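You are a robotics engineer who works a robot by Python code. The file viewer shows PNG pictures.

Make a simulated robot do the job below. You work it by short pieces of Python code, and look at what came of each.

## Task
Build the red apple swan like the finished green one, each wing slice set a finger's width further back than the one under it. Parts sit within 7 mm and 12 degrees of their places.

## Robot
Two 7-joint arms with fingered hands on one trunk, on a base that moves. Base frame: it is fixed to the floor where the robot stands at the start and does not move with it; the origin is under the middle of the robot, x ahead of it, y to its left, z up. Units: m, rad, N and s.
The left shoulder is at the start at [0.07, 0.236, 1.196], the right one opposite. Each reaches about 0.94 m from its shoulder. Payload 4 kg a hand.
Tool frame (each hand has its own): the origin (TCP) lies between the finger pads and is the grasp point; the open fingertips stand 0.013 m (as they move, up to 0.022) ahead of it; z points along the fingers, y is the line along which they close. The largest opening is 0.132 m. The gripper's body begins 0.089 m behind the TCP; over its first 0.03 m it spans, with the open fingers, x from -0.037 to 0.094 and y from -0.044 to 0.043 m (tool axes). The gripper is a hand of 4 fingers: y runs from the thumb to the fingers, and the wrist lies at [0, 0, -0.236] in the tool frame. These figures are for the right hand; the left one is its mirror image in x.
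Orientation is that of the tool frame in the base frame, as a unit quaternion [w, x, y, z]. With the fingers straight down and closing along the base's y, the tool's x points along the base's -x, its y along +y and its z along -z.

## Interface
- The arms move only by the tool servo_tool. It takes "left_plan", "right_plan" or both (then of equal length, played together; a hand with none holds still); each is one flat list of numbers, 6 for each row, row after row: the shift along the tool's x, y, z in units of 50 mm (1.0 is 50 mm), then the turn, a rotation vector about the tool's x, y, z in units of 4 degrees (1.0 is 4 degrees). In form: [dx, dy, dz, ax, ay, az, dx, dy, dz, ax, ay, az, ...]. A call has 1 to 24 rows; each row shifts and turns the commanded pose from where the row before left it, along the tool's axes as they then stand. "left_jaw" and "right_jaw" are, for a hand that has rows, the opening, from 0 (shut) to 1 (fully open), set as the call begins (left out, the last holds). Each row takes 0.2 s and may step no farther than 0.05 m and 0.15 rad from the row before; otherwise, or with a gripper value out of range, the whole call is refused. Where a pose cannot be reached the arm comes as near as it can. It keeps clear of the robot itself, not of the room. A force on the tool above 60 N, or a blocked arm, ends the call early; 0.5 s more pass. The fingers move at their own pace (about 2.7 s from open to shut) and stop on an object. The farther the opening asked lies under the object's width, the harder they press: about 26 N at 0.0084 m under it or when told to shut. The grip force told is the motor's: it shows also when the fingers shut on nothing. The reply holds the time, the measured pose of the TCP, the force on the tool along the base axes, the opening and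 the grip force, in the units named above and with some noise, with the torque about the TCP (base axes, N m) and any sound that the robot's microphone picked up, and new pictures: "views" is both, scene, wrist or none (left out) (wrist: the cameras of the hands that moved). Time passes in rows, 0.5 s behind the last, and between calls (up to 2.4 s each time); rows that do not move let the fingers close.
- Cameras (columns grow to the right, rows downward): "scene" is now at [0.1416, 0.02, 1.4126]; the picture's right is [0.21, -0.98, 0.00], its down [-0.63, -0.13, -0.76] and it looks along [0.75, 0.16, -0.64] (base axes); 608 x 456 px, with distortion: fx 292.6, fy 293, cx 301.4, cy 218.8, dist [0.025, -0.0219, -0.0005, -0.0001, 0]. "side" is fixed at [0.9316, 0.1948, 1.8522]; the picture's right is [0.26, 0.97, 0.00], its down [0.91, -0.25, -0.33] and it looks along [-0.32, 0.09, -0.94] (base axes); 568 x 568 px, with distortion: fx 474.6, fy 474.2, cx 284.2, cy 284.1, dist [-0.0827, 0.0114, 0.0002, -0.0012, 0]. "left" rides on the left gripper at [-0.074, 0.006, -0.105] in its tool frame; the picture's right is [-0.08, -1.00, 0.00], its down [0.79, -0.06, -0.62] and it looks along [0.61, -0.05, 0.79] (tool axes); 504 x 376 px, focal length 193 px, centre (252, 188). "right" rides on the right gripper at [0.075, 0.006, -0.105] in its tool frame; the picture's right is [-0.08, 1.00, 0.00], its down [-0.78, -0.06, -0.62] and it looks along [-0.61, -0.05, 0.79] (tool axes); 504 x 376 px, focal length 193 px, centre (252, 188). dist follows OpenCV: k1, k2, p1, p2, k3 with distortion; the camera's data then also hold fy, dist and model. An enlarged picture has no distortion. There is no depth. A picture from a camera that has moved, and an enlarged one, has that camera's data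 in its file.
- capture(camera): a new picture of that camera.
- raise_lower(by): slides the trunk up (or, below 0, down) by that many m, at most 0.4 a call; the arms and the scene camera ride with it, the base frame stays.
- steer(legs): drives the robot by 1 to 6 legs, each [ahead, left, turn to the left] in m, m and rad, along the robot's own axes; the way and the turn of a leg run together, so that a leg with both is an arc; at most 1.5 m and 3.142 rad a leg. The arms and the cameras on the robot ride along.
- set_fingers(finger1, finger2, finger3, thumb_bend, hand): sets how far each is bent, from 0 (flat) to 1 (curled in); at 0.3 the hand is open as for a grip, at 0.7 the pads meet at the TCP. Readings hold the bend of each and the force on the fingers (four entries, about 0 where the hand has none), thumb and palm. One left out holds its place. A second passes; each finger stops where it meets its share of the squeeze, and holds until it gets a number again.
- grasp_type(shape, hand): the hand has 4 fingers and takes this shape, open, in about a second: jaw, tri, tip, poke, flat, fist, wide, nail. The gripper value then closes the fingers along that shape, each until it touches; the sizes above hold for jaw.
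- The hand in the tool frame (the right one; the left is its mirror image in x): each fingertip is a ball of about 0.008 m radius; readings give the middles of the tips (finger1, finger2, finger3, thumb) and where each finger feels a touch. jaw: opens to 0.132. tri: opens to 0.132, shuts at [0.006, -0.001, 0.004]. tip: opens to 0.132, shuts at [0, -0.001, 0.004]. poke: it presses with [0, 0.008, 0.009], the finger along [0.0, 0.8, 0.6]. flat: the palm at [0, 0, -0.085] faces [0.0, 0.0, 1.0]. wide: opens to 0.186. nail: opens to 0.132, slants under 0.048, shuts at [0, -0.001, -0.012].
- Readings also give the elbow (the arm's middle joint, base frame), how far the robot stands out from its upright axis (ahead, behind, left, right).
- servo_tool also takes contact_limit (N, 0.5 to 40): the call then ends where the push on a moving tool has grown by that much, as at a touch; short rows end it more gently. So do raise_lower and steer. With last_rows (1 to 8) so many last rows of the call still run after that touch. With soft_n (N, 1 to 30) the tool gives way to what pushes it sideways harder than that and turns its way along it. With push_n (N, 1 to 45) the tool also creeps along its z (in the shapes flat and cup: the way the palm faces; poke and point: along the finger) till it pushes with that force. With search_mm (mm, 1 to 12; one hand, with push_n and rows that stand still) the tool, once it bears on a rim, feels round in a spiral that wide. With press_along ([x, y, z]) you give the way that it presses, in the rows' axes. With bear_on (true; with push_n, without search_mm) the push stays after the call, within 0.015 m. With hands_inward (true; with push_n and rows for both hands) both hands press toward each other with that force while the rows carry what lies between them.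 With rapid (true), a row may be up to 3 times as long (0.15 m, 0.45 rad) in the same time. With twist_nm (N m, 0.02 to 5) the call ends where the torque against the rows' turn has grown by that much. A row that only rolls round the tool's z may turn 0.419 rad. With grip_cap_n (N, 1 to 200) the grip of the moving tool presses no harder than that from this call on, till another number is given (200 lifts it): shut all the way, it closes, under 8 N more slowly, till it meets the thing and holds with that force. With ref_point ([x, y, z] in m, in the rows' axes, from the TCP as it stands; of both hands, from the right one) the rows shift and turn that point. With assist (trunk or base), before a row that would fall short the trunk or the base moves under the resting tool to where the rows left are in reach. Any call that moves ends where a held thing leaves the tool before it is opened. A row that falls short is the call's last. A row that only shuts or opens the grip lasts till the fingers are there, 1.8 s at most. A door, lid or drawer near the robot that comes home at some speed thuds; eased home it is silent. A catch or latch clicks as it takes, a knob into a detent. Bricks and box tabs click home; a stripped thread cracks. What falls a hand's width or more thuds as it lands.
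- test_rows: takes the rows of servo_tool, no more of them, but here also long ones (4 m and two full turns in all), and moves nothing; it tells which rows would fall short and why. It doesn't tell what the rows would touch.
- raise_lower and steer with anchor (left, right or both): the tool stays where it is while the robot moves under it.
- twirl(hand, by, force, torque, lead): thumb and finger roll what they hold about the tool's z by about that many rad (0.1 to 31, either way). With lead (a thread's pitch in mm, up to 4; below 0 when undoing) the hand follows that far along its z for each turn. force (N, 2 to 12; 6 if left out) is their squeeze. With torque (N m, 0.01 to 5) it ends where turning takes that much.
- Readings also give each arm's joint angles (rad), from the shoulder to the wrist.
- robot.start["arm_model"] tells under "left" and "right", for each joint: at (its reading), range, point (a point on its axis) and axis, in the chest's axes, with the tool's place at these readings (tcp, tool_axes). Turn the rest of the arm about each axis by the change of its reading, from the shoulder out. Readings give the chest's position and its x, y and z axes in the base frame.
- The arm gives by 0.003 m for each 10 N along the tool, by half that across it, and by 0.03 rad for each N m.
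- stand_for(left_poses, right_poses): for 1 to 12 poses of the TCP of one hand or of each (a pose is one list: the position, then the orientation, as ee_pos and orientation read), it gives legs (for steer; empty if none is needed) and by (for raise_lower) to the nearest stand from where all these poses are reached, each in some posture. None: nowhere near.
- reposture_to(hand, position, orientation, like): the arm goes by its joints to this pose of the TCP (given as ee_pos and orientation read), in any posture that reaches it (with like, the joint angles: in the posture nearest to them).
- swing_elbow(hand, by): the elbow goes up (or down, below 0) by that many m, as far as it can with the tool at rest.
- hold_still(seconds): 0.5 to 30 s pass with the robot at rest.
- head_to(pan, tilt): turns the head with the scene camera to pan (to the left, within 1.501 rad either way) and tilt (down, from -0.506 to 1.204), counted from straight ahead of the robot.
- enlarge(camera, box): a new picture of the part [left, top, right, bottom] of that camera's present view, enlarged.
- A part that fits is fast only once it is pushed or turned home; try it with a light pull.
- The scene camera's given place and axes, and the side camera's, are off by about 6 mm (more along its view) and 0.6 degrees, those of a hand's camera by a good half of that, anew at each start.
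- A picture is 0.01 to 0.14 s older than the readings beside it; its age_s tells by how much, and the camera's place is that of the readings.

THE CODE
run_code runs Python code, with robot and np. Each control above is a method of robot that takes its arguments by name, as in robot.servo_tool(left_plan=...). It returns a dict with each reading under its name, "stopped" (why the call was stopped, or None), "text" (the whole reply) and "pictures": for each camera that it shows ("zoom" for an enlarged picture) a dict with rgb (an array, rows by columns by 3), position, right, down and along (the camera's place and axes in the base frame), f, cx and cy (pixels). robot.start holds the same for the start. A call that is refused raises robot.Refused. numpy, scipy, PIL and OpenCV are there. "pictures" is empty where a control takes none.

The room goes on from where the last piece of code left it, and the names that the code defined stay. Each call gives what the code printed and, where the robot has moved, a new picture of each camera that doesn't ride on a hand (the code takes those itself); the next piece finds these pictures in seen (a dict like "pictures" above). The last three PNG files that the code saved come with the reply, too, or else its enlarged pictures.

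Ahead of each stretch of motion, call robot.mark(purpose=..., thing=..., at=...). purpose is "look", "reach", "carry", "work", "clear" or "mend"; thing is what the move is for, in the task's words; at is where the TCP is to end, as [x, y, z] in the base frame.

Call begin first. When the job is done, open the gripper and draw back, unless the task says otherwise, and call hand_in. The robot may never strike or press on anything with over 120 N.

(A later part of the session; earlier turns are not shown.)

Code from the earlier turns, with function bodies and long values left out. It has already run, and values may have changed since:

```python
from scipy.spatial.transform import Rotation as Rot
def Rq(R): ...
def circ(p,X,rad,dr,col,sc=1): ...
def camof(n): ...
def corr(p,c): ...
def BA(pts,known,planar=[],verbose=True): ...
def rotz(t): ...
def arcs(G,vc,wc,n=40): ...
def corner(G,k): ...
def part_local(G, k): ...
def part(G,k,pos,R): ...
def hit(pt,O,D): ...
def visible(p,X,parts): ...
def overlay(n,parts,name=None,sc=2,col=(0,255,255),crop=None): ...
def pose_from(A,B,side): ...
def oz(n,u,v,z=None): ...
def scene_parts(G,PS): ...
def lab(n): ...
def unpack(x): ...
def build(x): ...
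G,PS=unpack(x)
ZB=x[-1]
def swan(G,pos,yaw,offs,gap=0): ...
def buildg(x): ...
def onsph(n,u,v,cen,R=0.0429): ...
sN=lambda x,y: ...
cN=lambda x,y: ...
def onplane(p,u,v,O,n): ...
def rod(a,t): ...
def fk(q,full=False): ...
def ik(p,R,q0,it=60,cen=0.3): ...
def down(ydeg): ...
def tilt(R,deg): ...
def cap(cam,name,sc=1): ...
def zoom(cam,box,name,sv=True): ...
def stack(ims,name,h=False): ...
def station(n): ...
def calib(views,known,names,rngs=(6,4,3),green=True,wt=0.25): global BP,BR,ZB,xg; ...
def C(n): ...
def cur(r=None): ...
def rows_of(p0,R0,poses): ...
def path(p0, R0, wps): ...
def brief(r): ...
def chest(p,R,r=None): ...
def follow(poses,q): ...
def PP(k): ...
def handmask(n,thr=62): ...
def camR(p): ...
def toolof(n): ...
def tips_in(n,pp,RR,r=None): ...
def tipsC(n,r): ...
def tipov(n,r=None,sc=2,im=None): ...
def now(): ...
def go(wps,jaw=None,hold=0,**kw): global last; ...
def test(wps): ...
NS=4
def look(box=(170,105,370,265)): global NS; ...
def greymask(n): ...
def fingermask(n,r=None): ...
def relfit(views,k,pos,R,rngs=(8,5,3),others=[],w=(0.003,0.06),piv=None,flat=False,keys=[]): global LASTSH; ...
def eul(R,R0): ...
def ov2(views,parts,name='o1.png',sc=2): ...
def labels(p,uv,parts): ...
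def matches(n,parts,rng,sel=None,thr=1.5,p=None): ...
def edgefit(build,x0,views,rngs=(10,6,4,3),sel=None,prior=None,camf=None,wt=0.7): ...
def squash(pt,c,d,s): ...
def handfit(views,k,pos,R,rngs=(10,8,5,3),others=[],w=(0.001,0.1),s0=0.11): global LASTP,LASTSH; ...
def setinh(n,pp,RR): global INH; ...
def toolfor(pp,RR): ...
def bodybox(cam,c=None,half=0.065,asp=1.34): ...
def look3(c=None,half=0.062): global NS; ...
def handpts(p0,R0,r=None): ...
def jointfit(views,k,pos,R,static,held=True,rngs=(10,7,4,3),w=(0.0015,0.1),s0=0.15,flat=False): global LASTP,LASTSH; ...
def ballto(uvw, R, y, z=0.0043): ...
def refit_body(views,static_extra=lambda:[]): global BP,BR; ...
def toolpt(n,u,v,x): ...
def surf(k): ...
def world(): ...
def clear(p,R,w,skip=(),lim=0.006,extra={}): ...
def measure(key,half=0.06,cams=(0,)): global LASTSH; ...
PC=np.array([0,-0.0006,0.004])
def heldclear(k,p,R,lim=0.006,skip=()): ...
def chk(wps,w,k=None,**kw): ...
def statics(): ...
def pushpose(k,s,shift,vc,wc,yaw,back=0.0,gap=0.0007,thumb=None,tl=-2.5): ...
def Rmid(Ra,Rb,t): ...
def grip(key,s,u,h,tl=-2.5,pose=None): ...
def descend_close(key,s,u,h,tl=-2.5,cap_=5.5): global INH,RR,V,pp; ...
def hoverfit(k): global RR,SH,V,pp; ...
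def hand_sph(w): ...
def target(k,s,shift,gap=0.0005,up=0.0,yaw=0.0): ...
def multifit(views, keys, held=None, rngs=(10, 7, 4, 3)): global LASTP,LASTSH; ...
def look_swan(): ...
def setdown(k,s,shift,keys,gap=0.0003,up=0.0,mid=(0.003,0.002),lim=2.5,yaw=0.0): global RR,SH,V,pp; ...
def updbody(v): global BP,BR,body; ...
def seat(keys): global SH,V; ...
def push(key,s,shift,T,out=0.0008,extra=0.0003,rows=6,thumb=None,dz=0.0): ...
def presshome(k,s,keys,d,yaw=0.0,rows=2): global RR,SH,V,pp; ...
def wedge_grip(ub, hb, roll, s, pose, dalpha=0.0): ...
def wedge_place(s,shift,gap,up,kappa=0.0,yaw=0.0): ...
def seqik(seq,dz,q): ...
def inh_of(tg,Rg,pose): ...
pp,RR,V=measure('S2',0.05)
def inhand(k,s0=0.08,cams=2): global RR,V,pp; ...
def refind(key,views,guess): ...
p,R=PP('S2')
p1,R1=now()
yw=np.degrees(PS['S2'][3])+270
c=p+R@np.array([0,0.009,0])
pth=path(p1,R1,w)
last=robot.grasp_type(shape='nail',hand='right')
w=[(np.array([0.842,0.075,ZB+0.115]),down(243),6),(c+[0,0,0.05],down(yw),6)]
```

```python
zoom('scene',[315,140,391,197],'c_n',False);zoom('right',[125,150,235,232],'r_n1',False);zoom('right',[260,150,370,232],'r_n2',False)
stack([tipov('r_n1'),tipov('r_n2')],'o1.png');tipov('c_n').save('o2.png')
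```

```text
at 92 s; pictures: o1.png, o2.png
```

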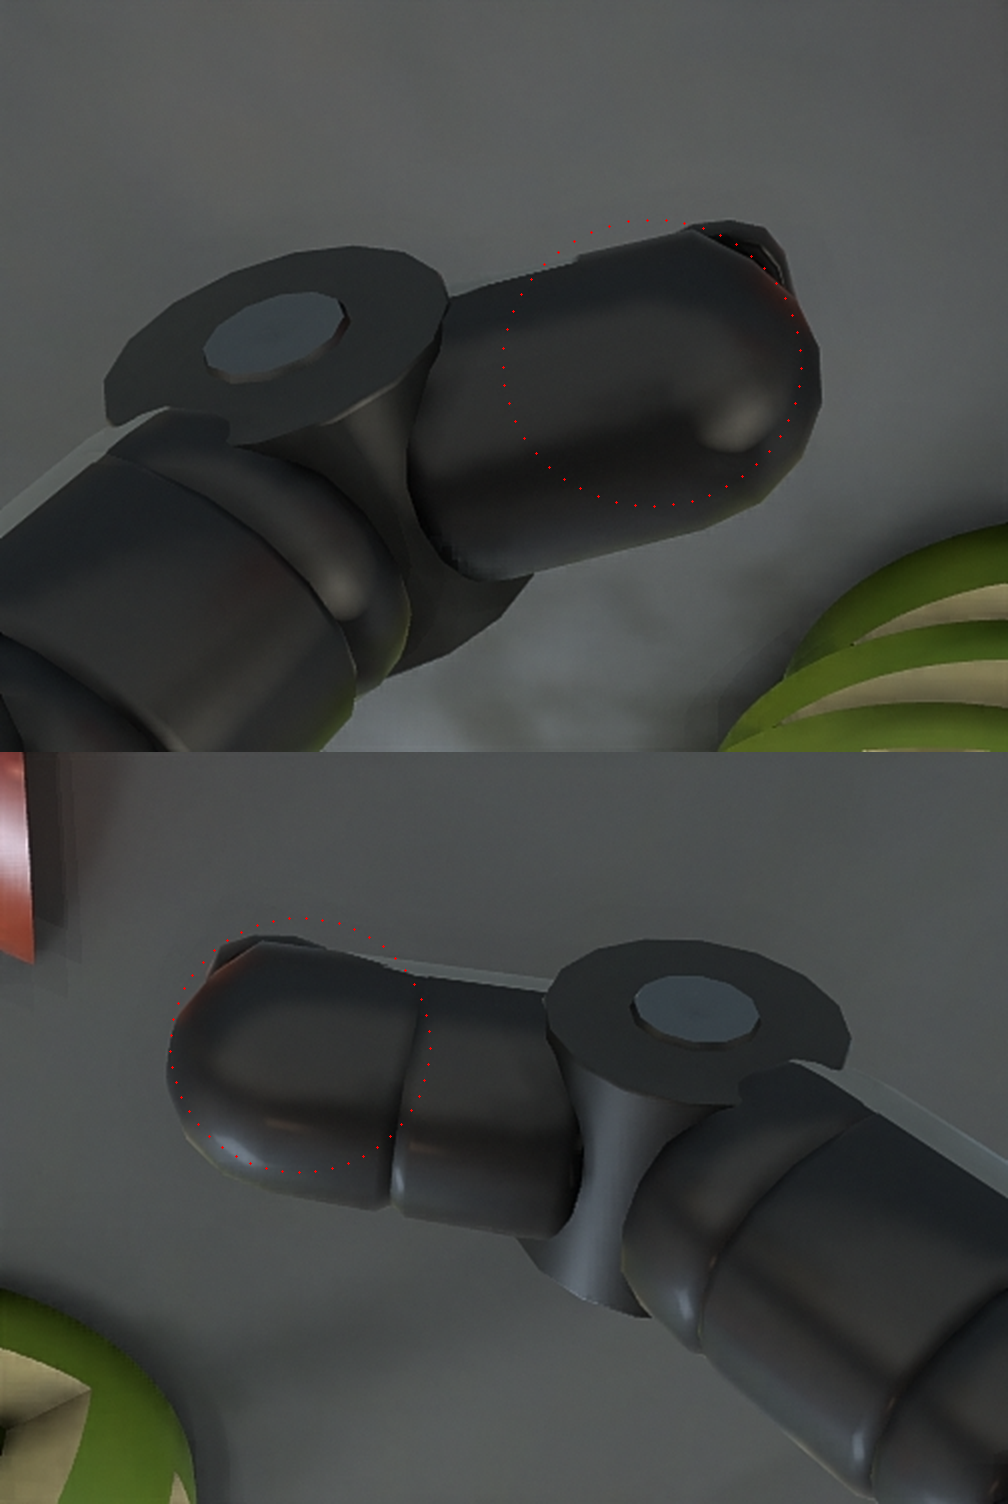

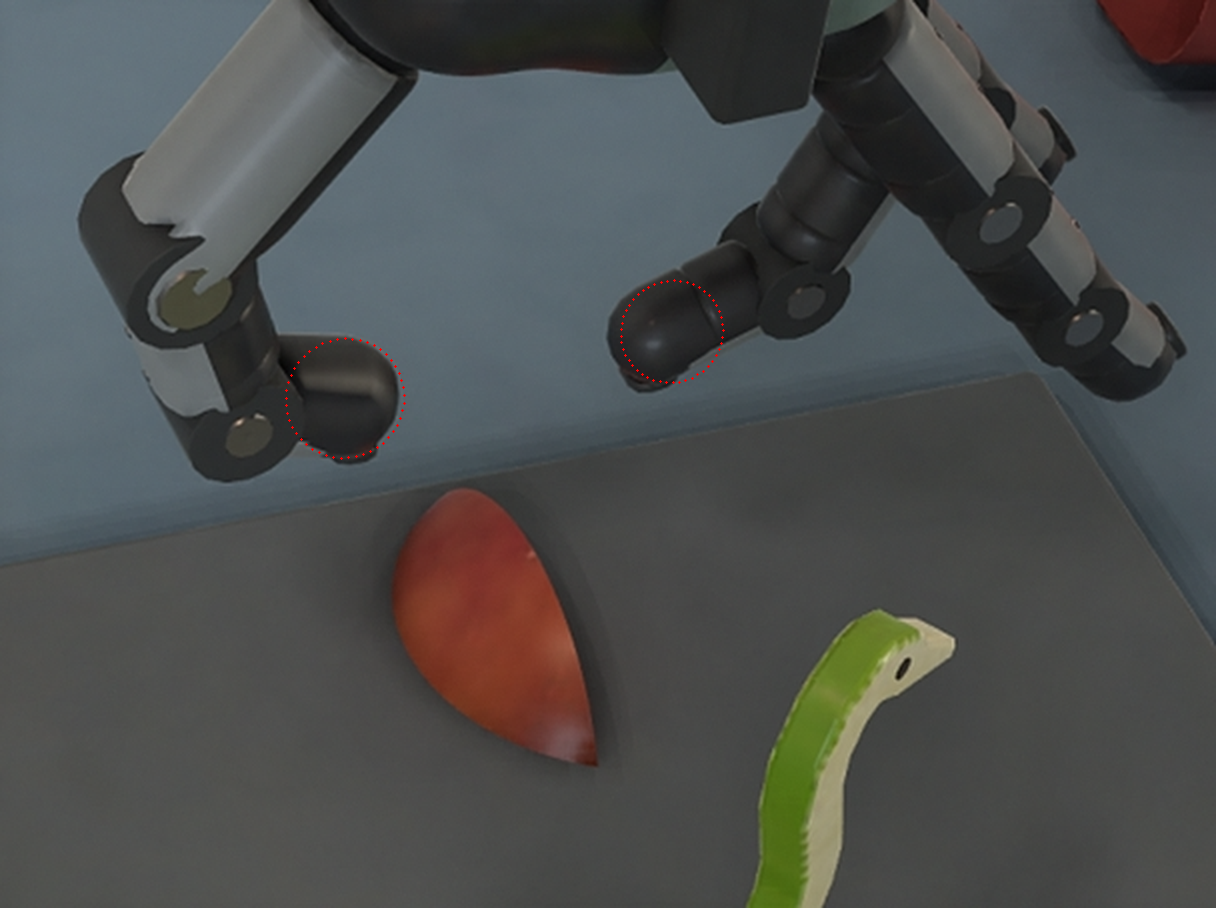

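```python
print('tDIP',toolpt('r_n1',276/2,337/2,.011),'fDIP',toolpt('r_n2',697/2,(1010-752)/2,.010))
print('t front',toolpt('r_n1',821/2,375/2,0),'f front',toolpt('r_n2',167/2,(1070-752)/2,0))
for x in (0.002,0.004): print('t nail',toolpt('r_n1',767/2,230/2,x),toolpt('r_n1',735/2,220/2,x+.001),toolpt('r_n1',790/2,280/2,x-.002),'f nail',toolpt('r_n2',222/2,(945-752)/2,x),toolpt('r_n2',262/2,(935-752)/2,x+.001))
print('tPIP',toolpt('r_x',190/2,470/2,.012))
print(clear(*now(),0.03,lim=0.05))
```

```text
tDIP [ 11.  -47.  -21.3] fDIP [ 10.   45.1 -22.5]
t front [  0. -19. -14.] f front [ -0.   17.8 -11.9]
t nail [  2.  -24.5  -0.1] [  3.  -26.5  -0.2] [ -0.  -22.8  -3.4] f nail [ 2.  22.6 -1.3] [ 3.  25.1 -1.9]
t nail [  4.  -23.5  -3.2] [  5.  -25.4  -3.2] [  2.  -21.9  -6.2] f nail [ 4.  22.2 -4.3] [ 5.  24.6 -4.9]
tPIP [ 12.  -58.3 -52.3]
{'S2': ('fnail', np.float64(21.0)), 'board': ('fnail', np.float64(35.6))}
at 92 s; pictures: none, as the robot has not moved
```

```python
def handpts(p0,R0,r=None):
    r=r or last;T=np.array(r['right_fingertips']);out=[];nail=r['right_shape']=='nail'
    ch=[(T[1],[T[1]+([0,.0195,-.0105] if nail else [0,.0165,-.016]),[0,.054,-.051] if nail else [0,.039,-.042],[0,.032,-.085]],.009),(T[3],[T[3]+([0,-.0185,-.009] if nail else [0,-.0105,-.0185]),[0,-.054,-.052] if nail else [0,-.042,-.042],[0,-.032,-.085]],.0102),
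        (T[0],[T[0]+[0,-.0135,-.016],[.023,.066,-.05],[.023,.032,-.085]],.0105),(T[2],[T[2]+[0,-.0135,-.016],[-.023,.066,-.05],[-.023,.032,-.085]],.0105)]
    for t,c_,rad in ch:
        q=[t]+[np.array(c) for c in c_]
        for i,(a,b) in enumerate(zip(q[:-1],q[1:])):
            for s in np.linspace(0,1,7): out.append((p0+R0@(a+(b-a)*s),rad+0.003*min(1,i+s)))
    for c in [(0,0,-.125,.048),(0,-0.02,-.11,.034),(0,0.02,-.11,.034),(0,0,-.17,.042),(0,0,-.22,.047),(0,0,-.27,.047),(-.042,0,-.12,.021)]: out.append((p0+R0@np.array(c[:3]),c[3]))
    return out
pp,RR,V=measure('S2',0.05)
def nail_grip(pose,uoff,yawoff,thumb_skin,h,tl=-2.0):
    p,R=pose;yaw=np.degrees(np.arctan2(R[1,0],R[0,0]))+(270 if thumb_skin else 90)+yawoff;Rg=tilt(down(yaw),tl)
    return p+R@np.array([uoff,0.0075,h])-Rg@np.array([0,-0.0005,-0.0025]),Rg
tg,Rg=nail_grip((pp,RR),0.0062,-5.5,True,0.0045);print(tg)
robot.mark(purpose='reach',thing='small red wing slice',at=[float(tg[0]),float(tg[1]),float(tg[2]-0.004)])
r=go([(tg+[0,0,0.02],Rg,3),(tg,Rg,3)],jaw=0.2,contact_limit=2.5);print(last['right_fingertips'])
pp,RR,V=measure('S2',0.05);print(tips_in(V[0],pp,RR))
stack([tipov(V[0],im=overlay(V[0],[part(G,2,pp,RR)])),overlay(f'c{NS}_a',[],sc=2)],'o1.png')
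```

```text
n 63 median px 0.1 inl 1.0
  offset [ 0.8 -2.   0.8  0.8]
[0.8458 0.0502 0.8384]
t 93.9 stop None p [0.8452 0.0507 0.8372] yaw 275.6 z [ 0.006  -0.0417 -0.9991] F [0.1, 0.0, -0.3] w 0.027 gf 0.0
  tips [0.0001, 0.0209, -0.0117] [0.0005, -0.023, -0.0117] ff [0.1, 0.0, 0.1, 0.0, 0.0, 0.1] q [1.843, 0.737, -2.224, 1.36, -1.18, 0.262, -2.316]
   ["right joints allow a turn about the tool's z of: [5.411, -0.698]"] []
  err mm [-0.9  0.8 -0.1] deg [-0.28 -0.13  0.08]
[[0.0231, 0.0979, -0.008], [0.0001, 0.0209, -0.0117], [-0.0226, 0.1007, -0.01], [0.0005, -0.023, -0.0117]]
  n 89 median px 0.29 inl 0.91
  offset [-0.2 -0.9 -0.2  0.5]
[[  4.484  -13.7138  15.4821]
 [  8.8074  29.9394  13.7266]]
at 94 s; pictures: scene, side, o1.png
```

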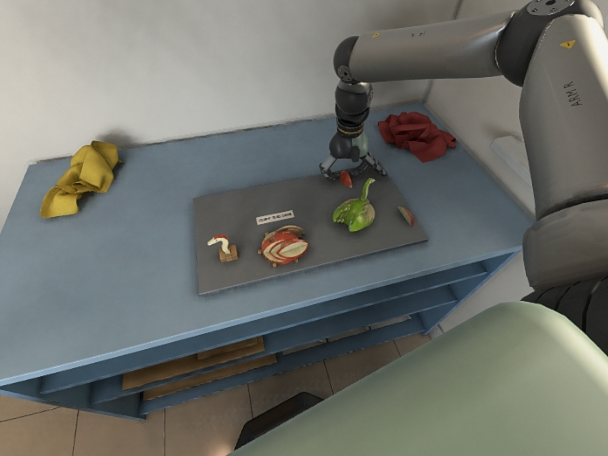

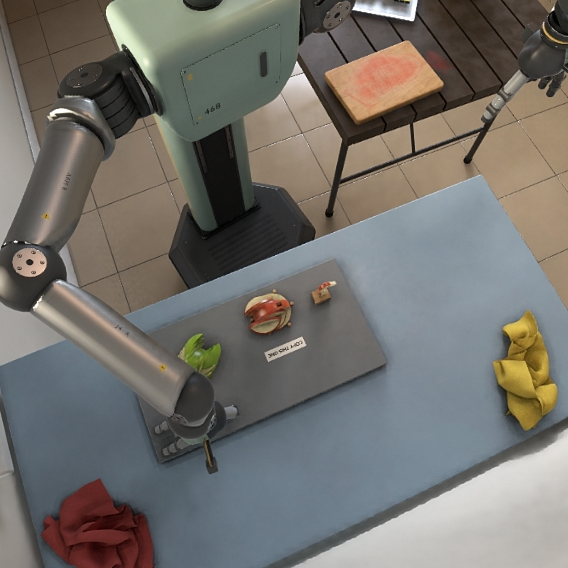

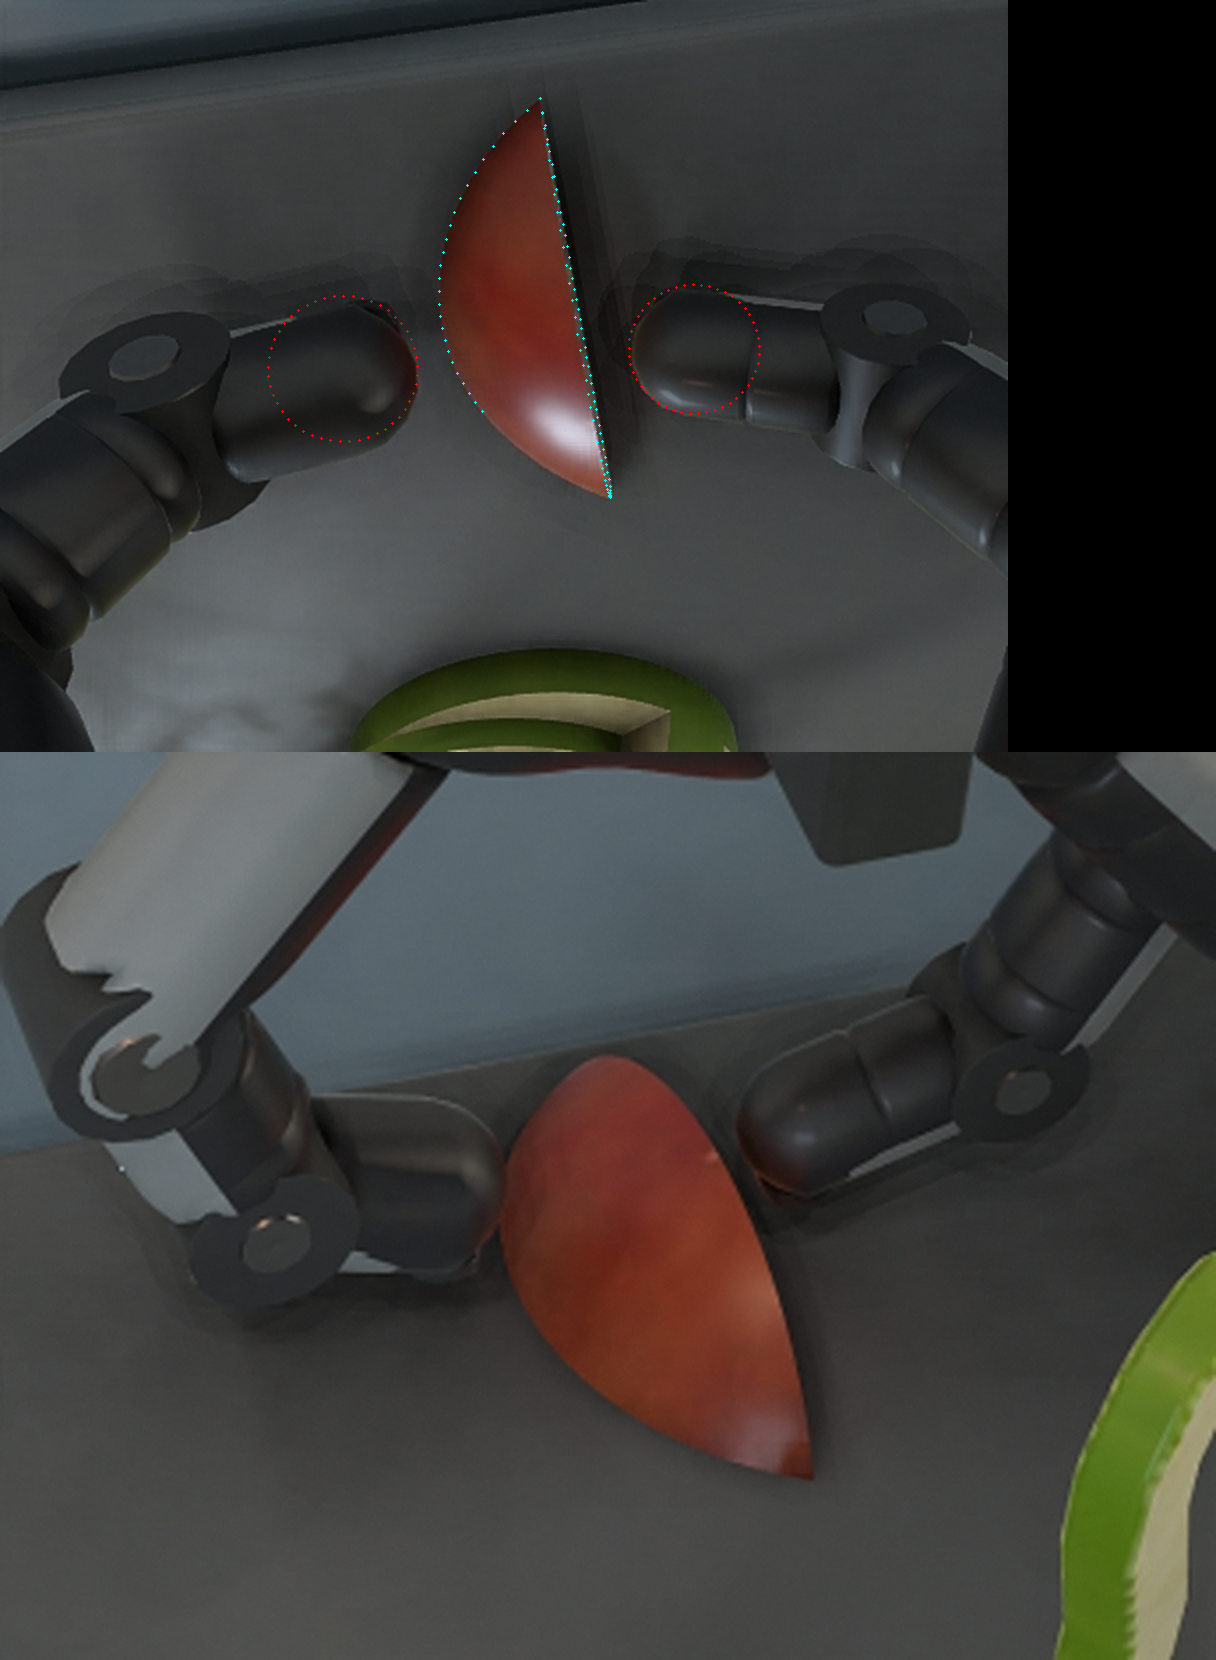

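```python
import inspect
import time
print(G)
brief(last)
```

```text
{'a': 0.0429, 'b': 0.0429, 'c': 0.0429, 'w0': 0.009, 'h0': 0.009, 't': 0.005, 'tw': 0.005, 'hb': 0.0001}
t 93.9 stop None p [0.8452 0.0507 0.8372] yaw 275.6 z [ 0.006  -0.0417 -0.9991] F [0.1, 0.0, -0.3] w 0.027 gf 0.0
  tips [0.0001, 0.0209, -0.0117] [0.0005, -0.023, -0.0117] ff [0.1, 0.0, 0.1, 0.0, 0.0, 0.1] q [1.843, 0.737, -2.224, 1.36, -1.18, 0.262, -2.316]
   ["right joints allow a turn about the tool's z of: [5.411, -0.698]"] []
at 94 s; pictures: none, as the robot has not moved
```

```python
V=look3(pp+RR@np.array([0,0.008,0.008]),0.05)
ov2(V[:2],[part(G,2,pp,RR)])
cap('scene','sc_now',2)
print(tips_in(V[0],pp,RR).round(1))
```

```text
[[  4.5 -13.7  15.5]
 [  8.8  29.9  13.7]]
at 94 s; pictures: o1.png, sc_now.png
```

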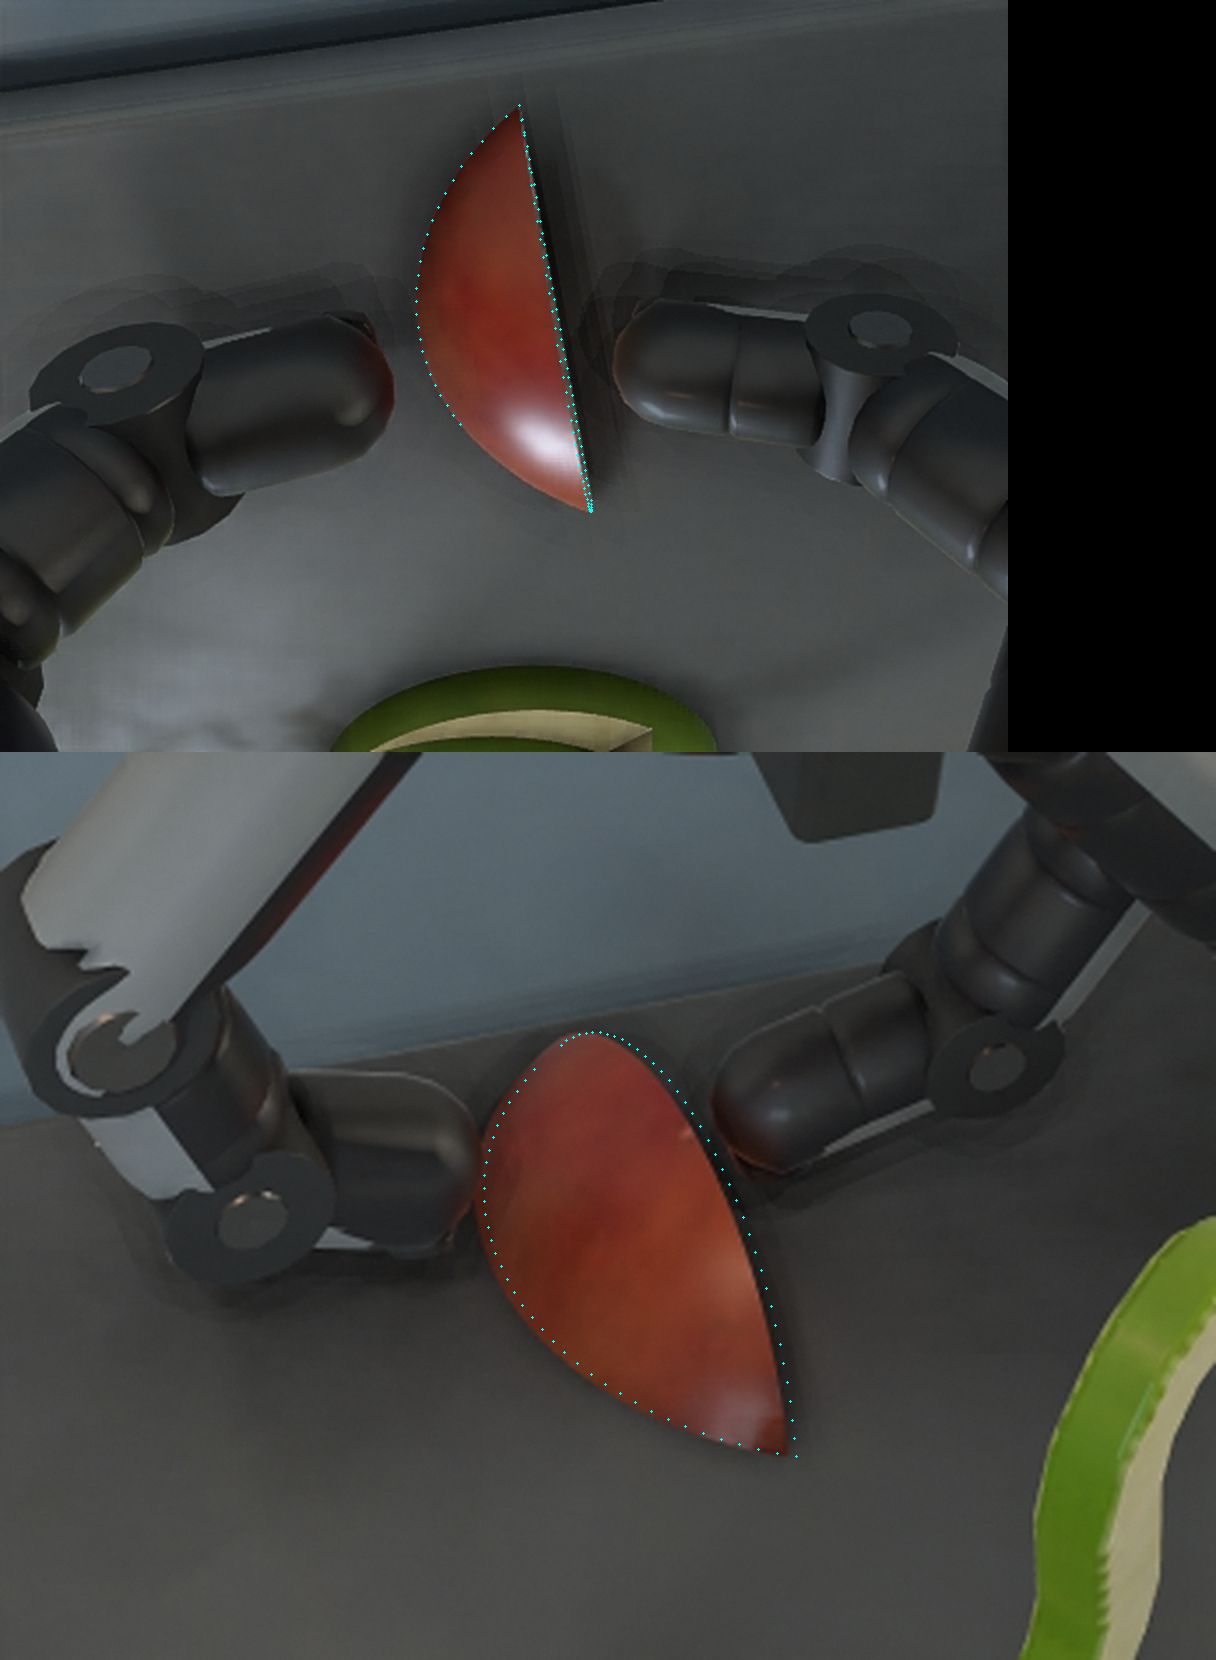

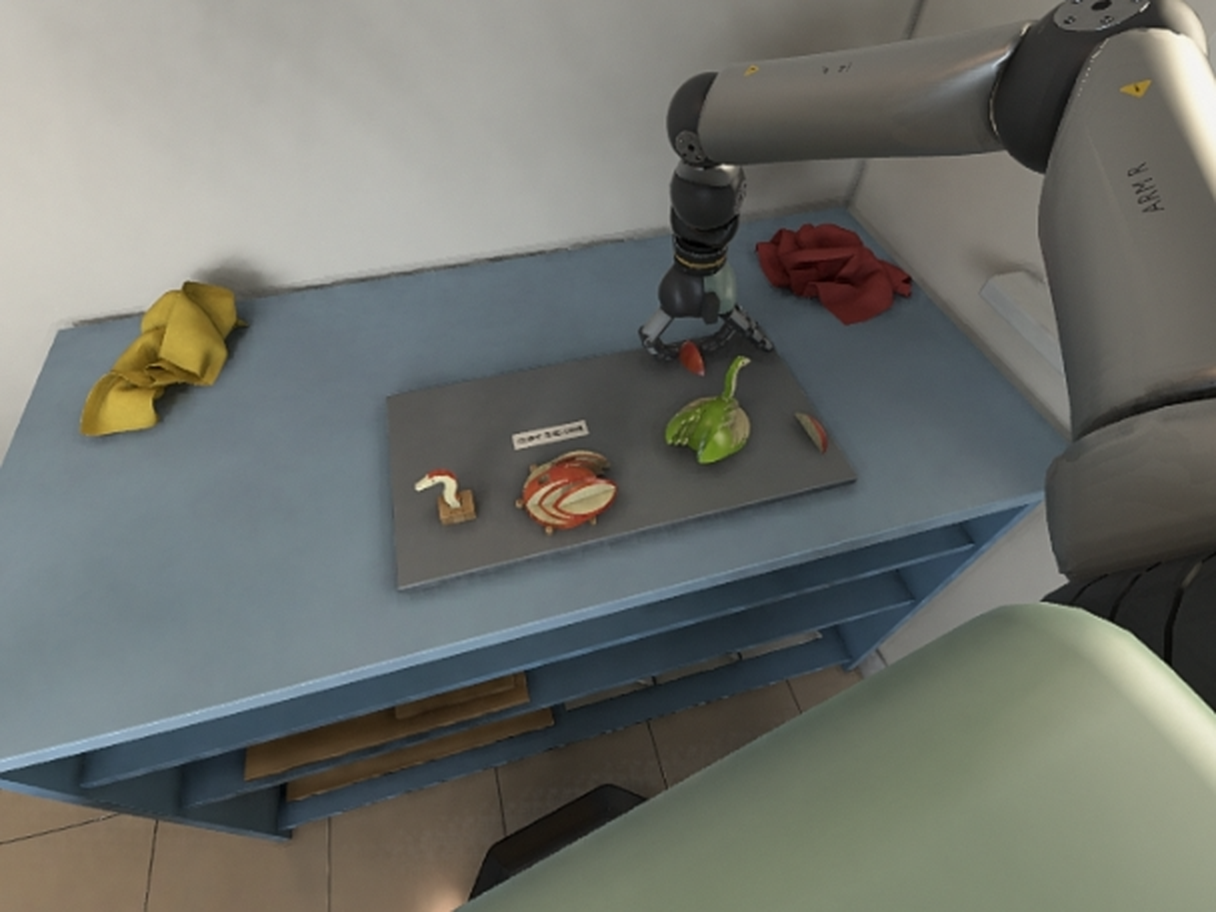

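```python
robot.mark(purpose='reach',thing='small red wing slice',at=[0.845,0.051,0.834])
r=go([],hold=5,push_n=3)
V=look3(pp+RR@np.array([0,0.008,0.008]),0.05)
print(tips_in(V[0],pp,RR).round(1))
print(r['text'])
ov2(V[:2],[part(G,2,pp,RR)])
```

```text
t 95.2 stop None p [0.8447 0.0511 0.8321] yaw 275.7 z [ 0.006  -0.0397 -0.9992] F [-0.4, 0.4, 1.2] w 0.027 gf 0.1
  tips [0.0001, 0.0209, -0.0117] [0.0003, -0.0233, -0.0132] ff [0.0, 0.0, 0.0, 0.0, 0.6, 0.0] q [1.833, 0.737, -2.224, 1.356, -1.169, 0.257, -2.316]
   ["right joints allow a turn about the tool's z of: [5.411, -0.698]"] ['right_touch: [-, -, -, [0.0004, -0.0239, -0.0027]]']
[[  4.3 -15.5   8.9]
 [  8.3  28.6   8.6]]
time_s: 95.2
left_ee_pos: [0.452, 0.7795, 1.1466]
left_orientation: [-0.001, -0.157, 0.988, -0.001]
left_contact_force: [0.2, 0.6, -0.2]
left_mean force: [0.0, -0.3, -0.04]
left_ft_torque: [0.01, 0.0, 0.0]
left_grip_width: 0.1318
left_grasp_force: 0.1
left_shape: jaw
left_bend: [0.3, 0.3, 0.3, 0.3]
left_finger forces: [0.1, 0.0, 0.0, 0.0, 0.1, 0.0]
left_fingertips: [[-0.023, 0.074, 0.0055], [-0.0002, 0.0743, 0.0048], [0.0232, 0.0739, 0.0049], [0.0, -0.0755, 0.0048]]
left_joint angles: [-0.143, 2.494, 0.182, 1.798, -1.241, 0.867, -2.601]
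left_elbow: [0.1565, 0.6919, 1.4677]
right_ee_pos: [0.8447, 0.0511, 0.8321]
right_orientation: [0.02, 0.999, 0.05, 0.002]
right_contact_force: [-0.4, 0.4, 1.2]
right_mean force: [0.27, 0.06, 0.07]
right_ft_torque: [0.05, 0.02, 0.01]
right_grip_width: 0.027
right_grasp_force: 0.1
right_shape: nail
right_bend: [0.05, 0.67, 0.02, 0.5]
right_finger forces: [0.0, 0.0, 0.0, 0.0, 0.6, 0.0]
right_fingertips: [[0.0231, 0.0979, -0.008], [0.0001, 0.0209, -0.0117], [-0.0226, 0.1007, -0.01], [0.0003, -0.0233, -0.0132]]
right_touch: [-, -, -, [0.0004, -0.0239, -0.0027]]
right_joint angles: [1.833, 0.737, -2.224, 1.356, -1.169, 0.257, -2.316]
right_elbow: [0.6228, -0.0949, 1.2482]
right joints allow a turn about the tool's z of: [5.411, -0.698]
trunk travel left (down, up): [-0.675, 0.265]
robot x, y, heading: [0.1614, 0.2302, 0.309]
stands out: [0.696, 0.288, 0.519, 0.532]
chest position: [0.1618, 0.2326, 1.1951]
chest axes: [[0.951, 0.3091, -0.0033], [-0.3091, 0.951, -0.0001], [0.0031, 0.0011, 1.0]]
head pan, tilt: [-0.452, 0.902]
at 95 s; pictures: scene, side, o1.png
```

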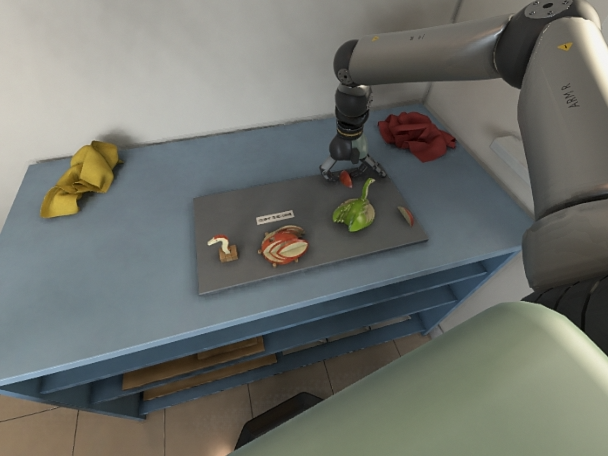

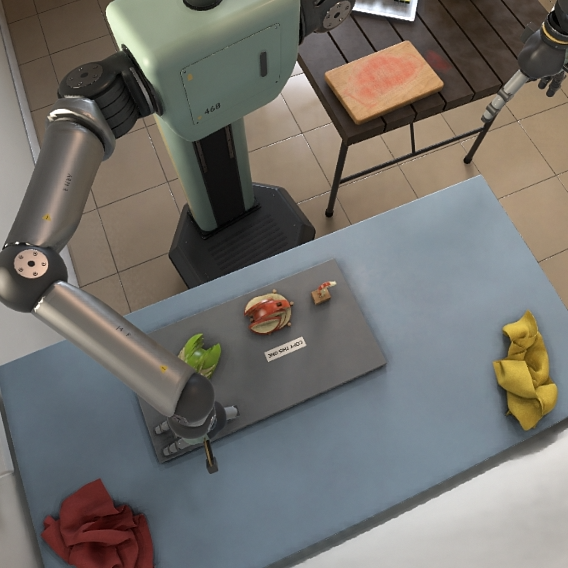

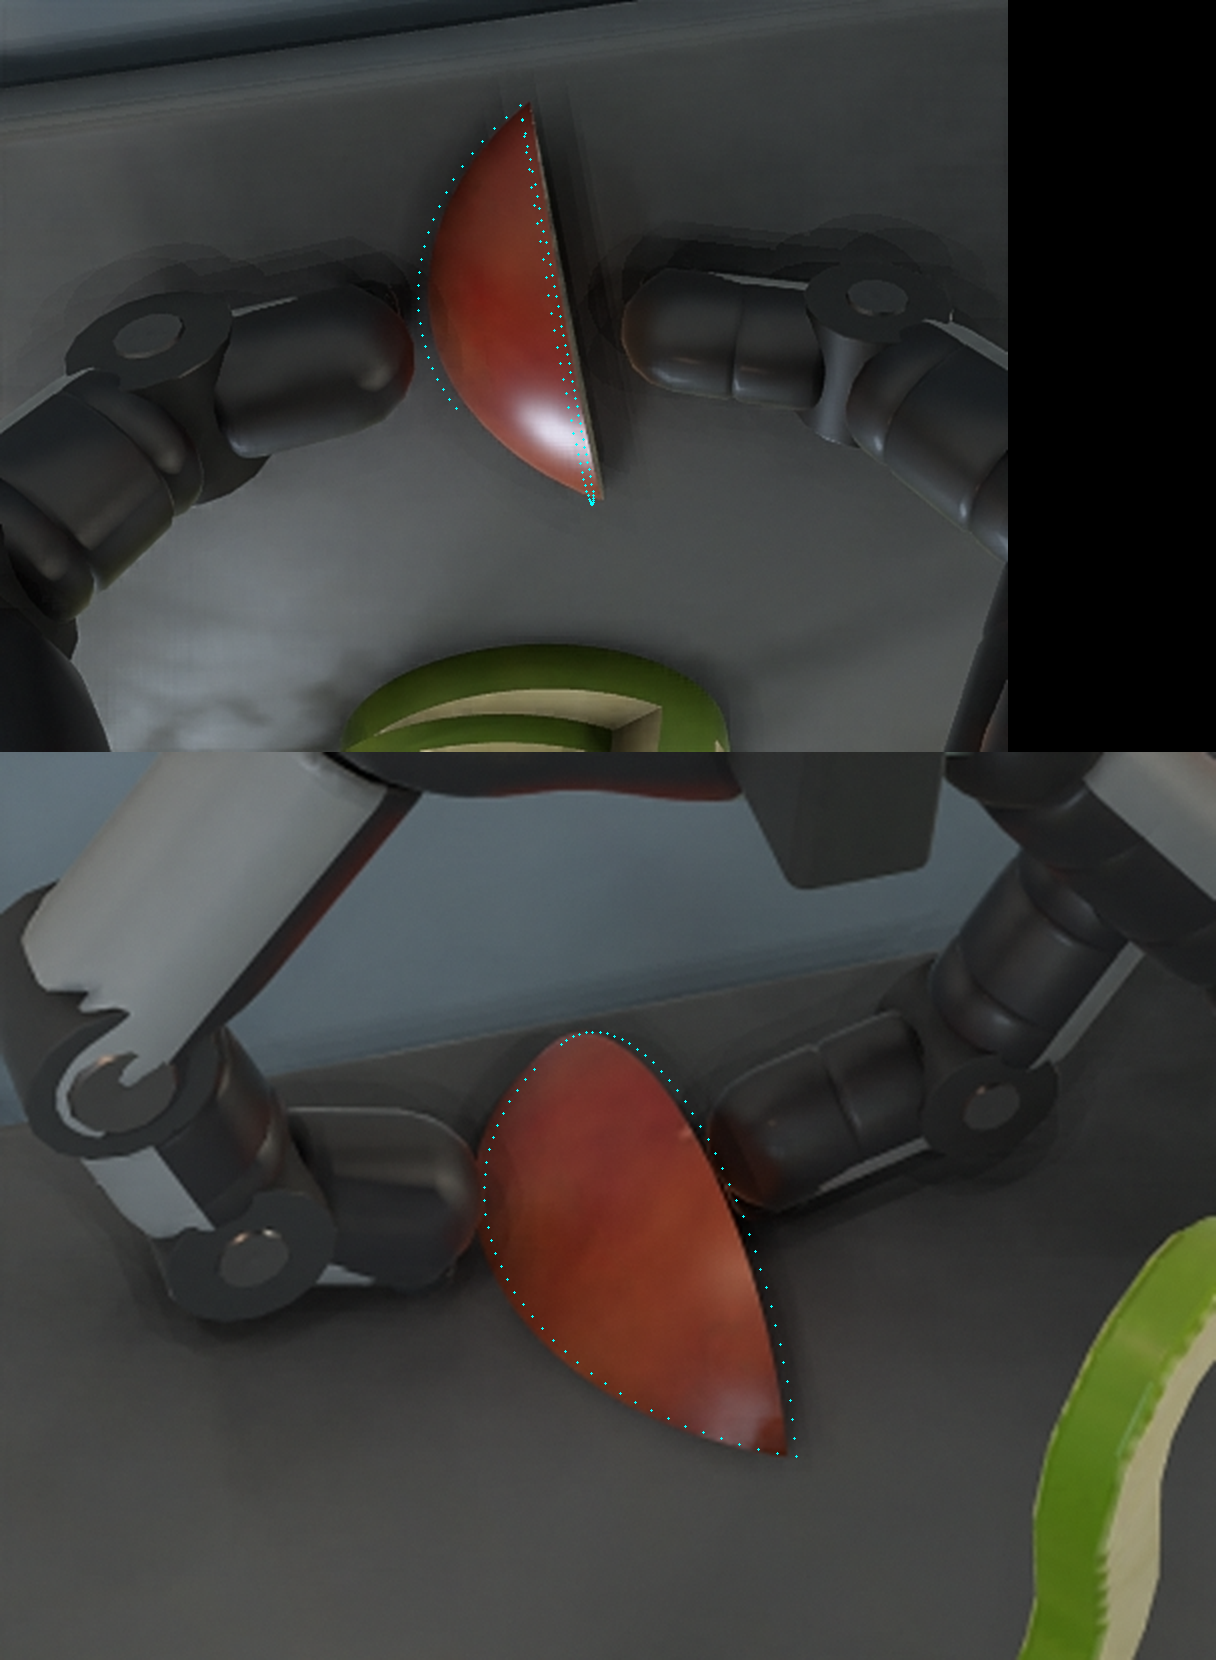

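```python
r=go([],jaw=0.0,hold=5,push_n=3,grip_cap_n=5)
V=look3(pp+RR@np.array([0,0.008,0.008]),0.05)
print(tips_in(V[0],pp,RR).round(1))
ov2(V[:2],[part(G,2,pp,RR)])
```

```text
t 97.8 stop None p [0.8451 0.0506 0.8333] yaw 275.6 z [ 0.0105 -0.0516 -0.9986] F [-0.4, -1.7, 6.4] w 0.0094 gf 5.6
  tips [0.0001, 0.0113, -0.0116] [0.0006, -0.0162, -0.0128] ff [2.2, 3.5, 2.1, 0.1, 3.9, 0.0] q [1.833, 0.73, -2.227, 1.349, -1.176, 0.253, -2.316]
   ["right joints allow a turn about the tool's z of: [5.411, -0.698]"] ['right_touch: [[0.0223, 0.0887, 0.0038], [-0.0006, 0.0049, -0.0101], [-0.0234, 0.0898, 0.0045], [0.0011, -0.0078, -0.0047]]']
[[ 5.6 -6.4 10.9]
 [ 8.6 21.  10.7]]
at 98 s; pictures: scene, side, o1.png
```

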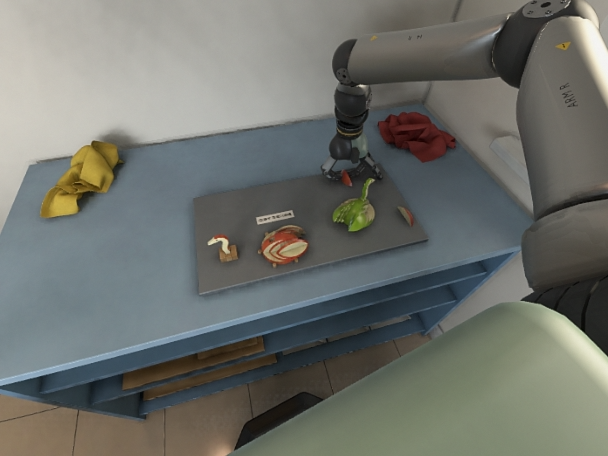

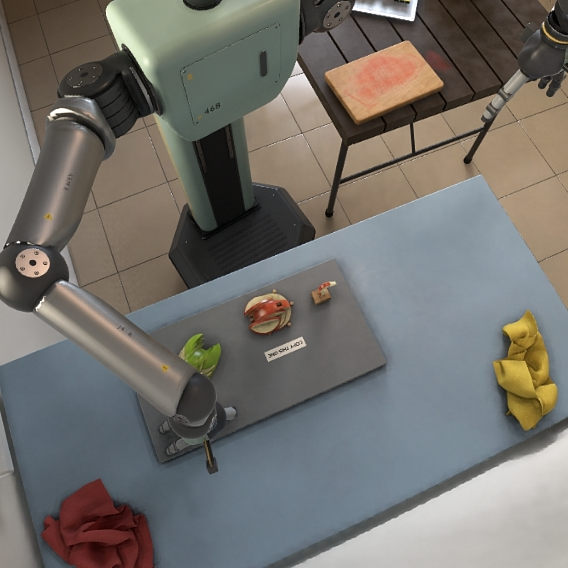

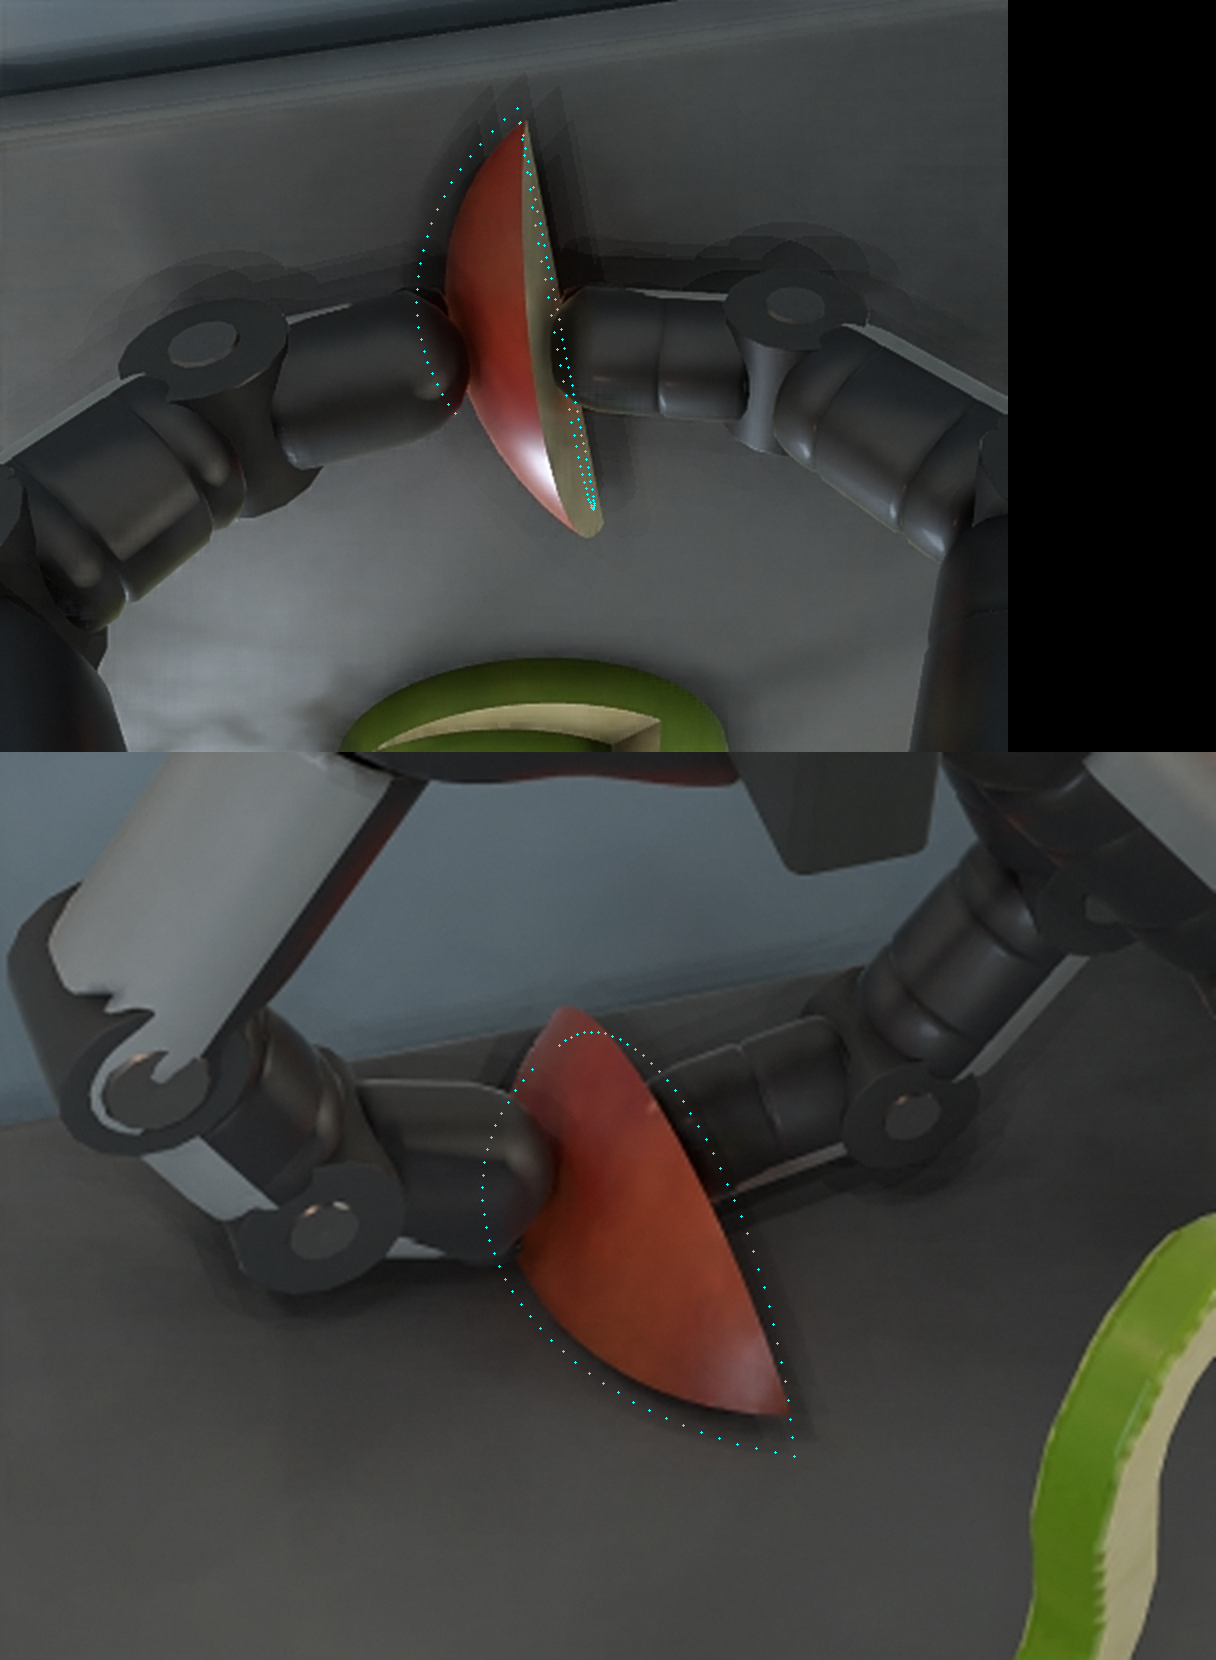

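```python
PC_tip=PC.copy()
PC=np.array([0,-0.0015,-0.0085])
p0,R0=toolof(V[0])
K=Rot.from_rotvec([-np.radians(15),0,0]).as_matrix()
pp0,RR0=pp.copy(),RR.copy()
g=pp+RR@np.array([0,-0.002,0.005]);gR=RR@K
pq,Rq=handfit(V[:2],2,g,gR,rngs=(14,10,8,5,3),w=(0.004,0.3),s0=0.15)
print(tips_in(V[0],pq,Rq).round(1),'z',(pq[2]-ZB)*1000,'up',Rq[2].round(3), eul(Rq,RR0))
ov2(V[:2],LASTP)
```

```text
n 122 median px 0.18 inl 0.99
  squeeze 0.132 shift [ 0.6 -0.2  0.6] turn [0.7 1.3 1.2] views [ 0.4 -1.8  1. ]
[[ 4.8 -5.5  4. ]
 [ 8.1 21.  10.7]] z 5.516222992380415 up [-0.026 -0.247  0.969] [-14.3   1.4   1. ]
at 98 s; pictures: o1.png
```

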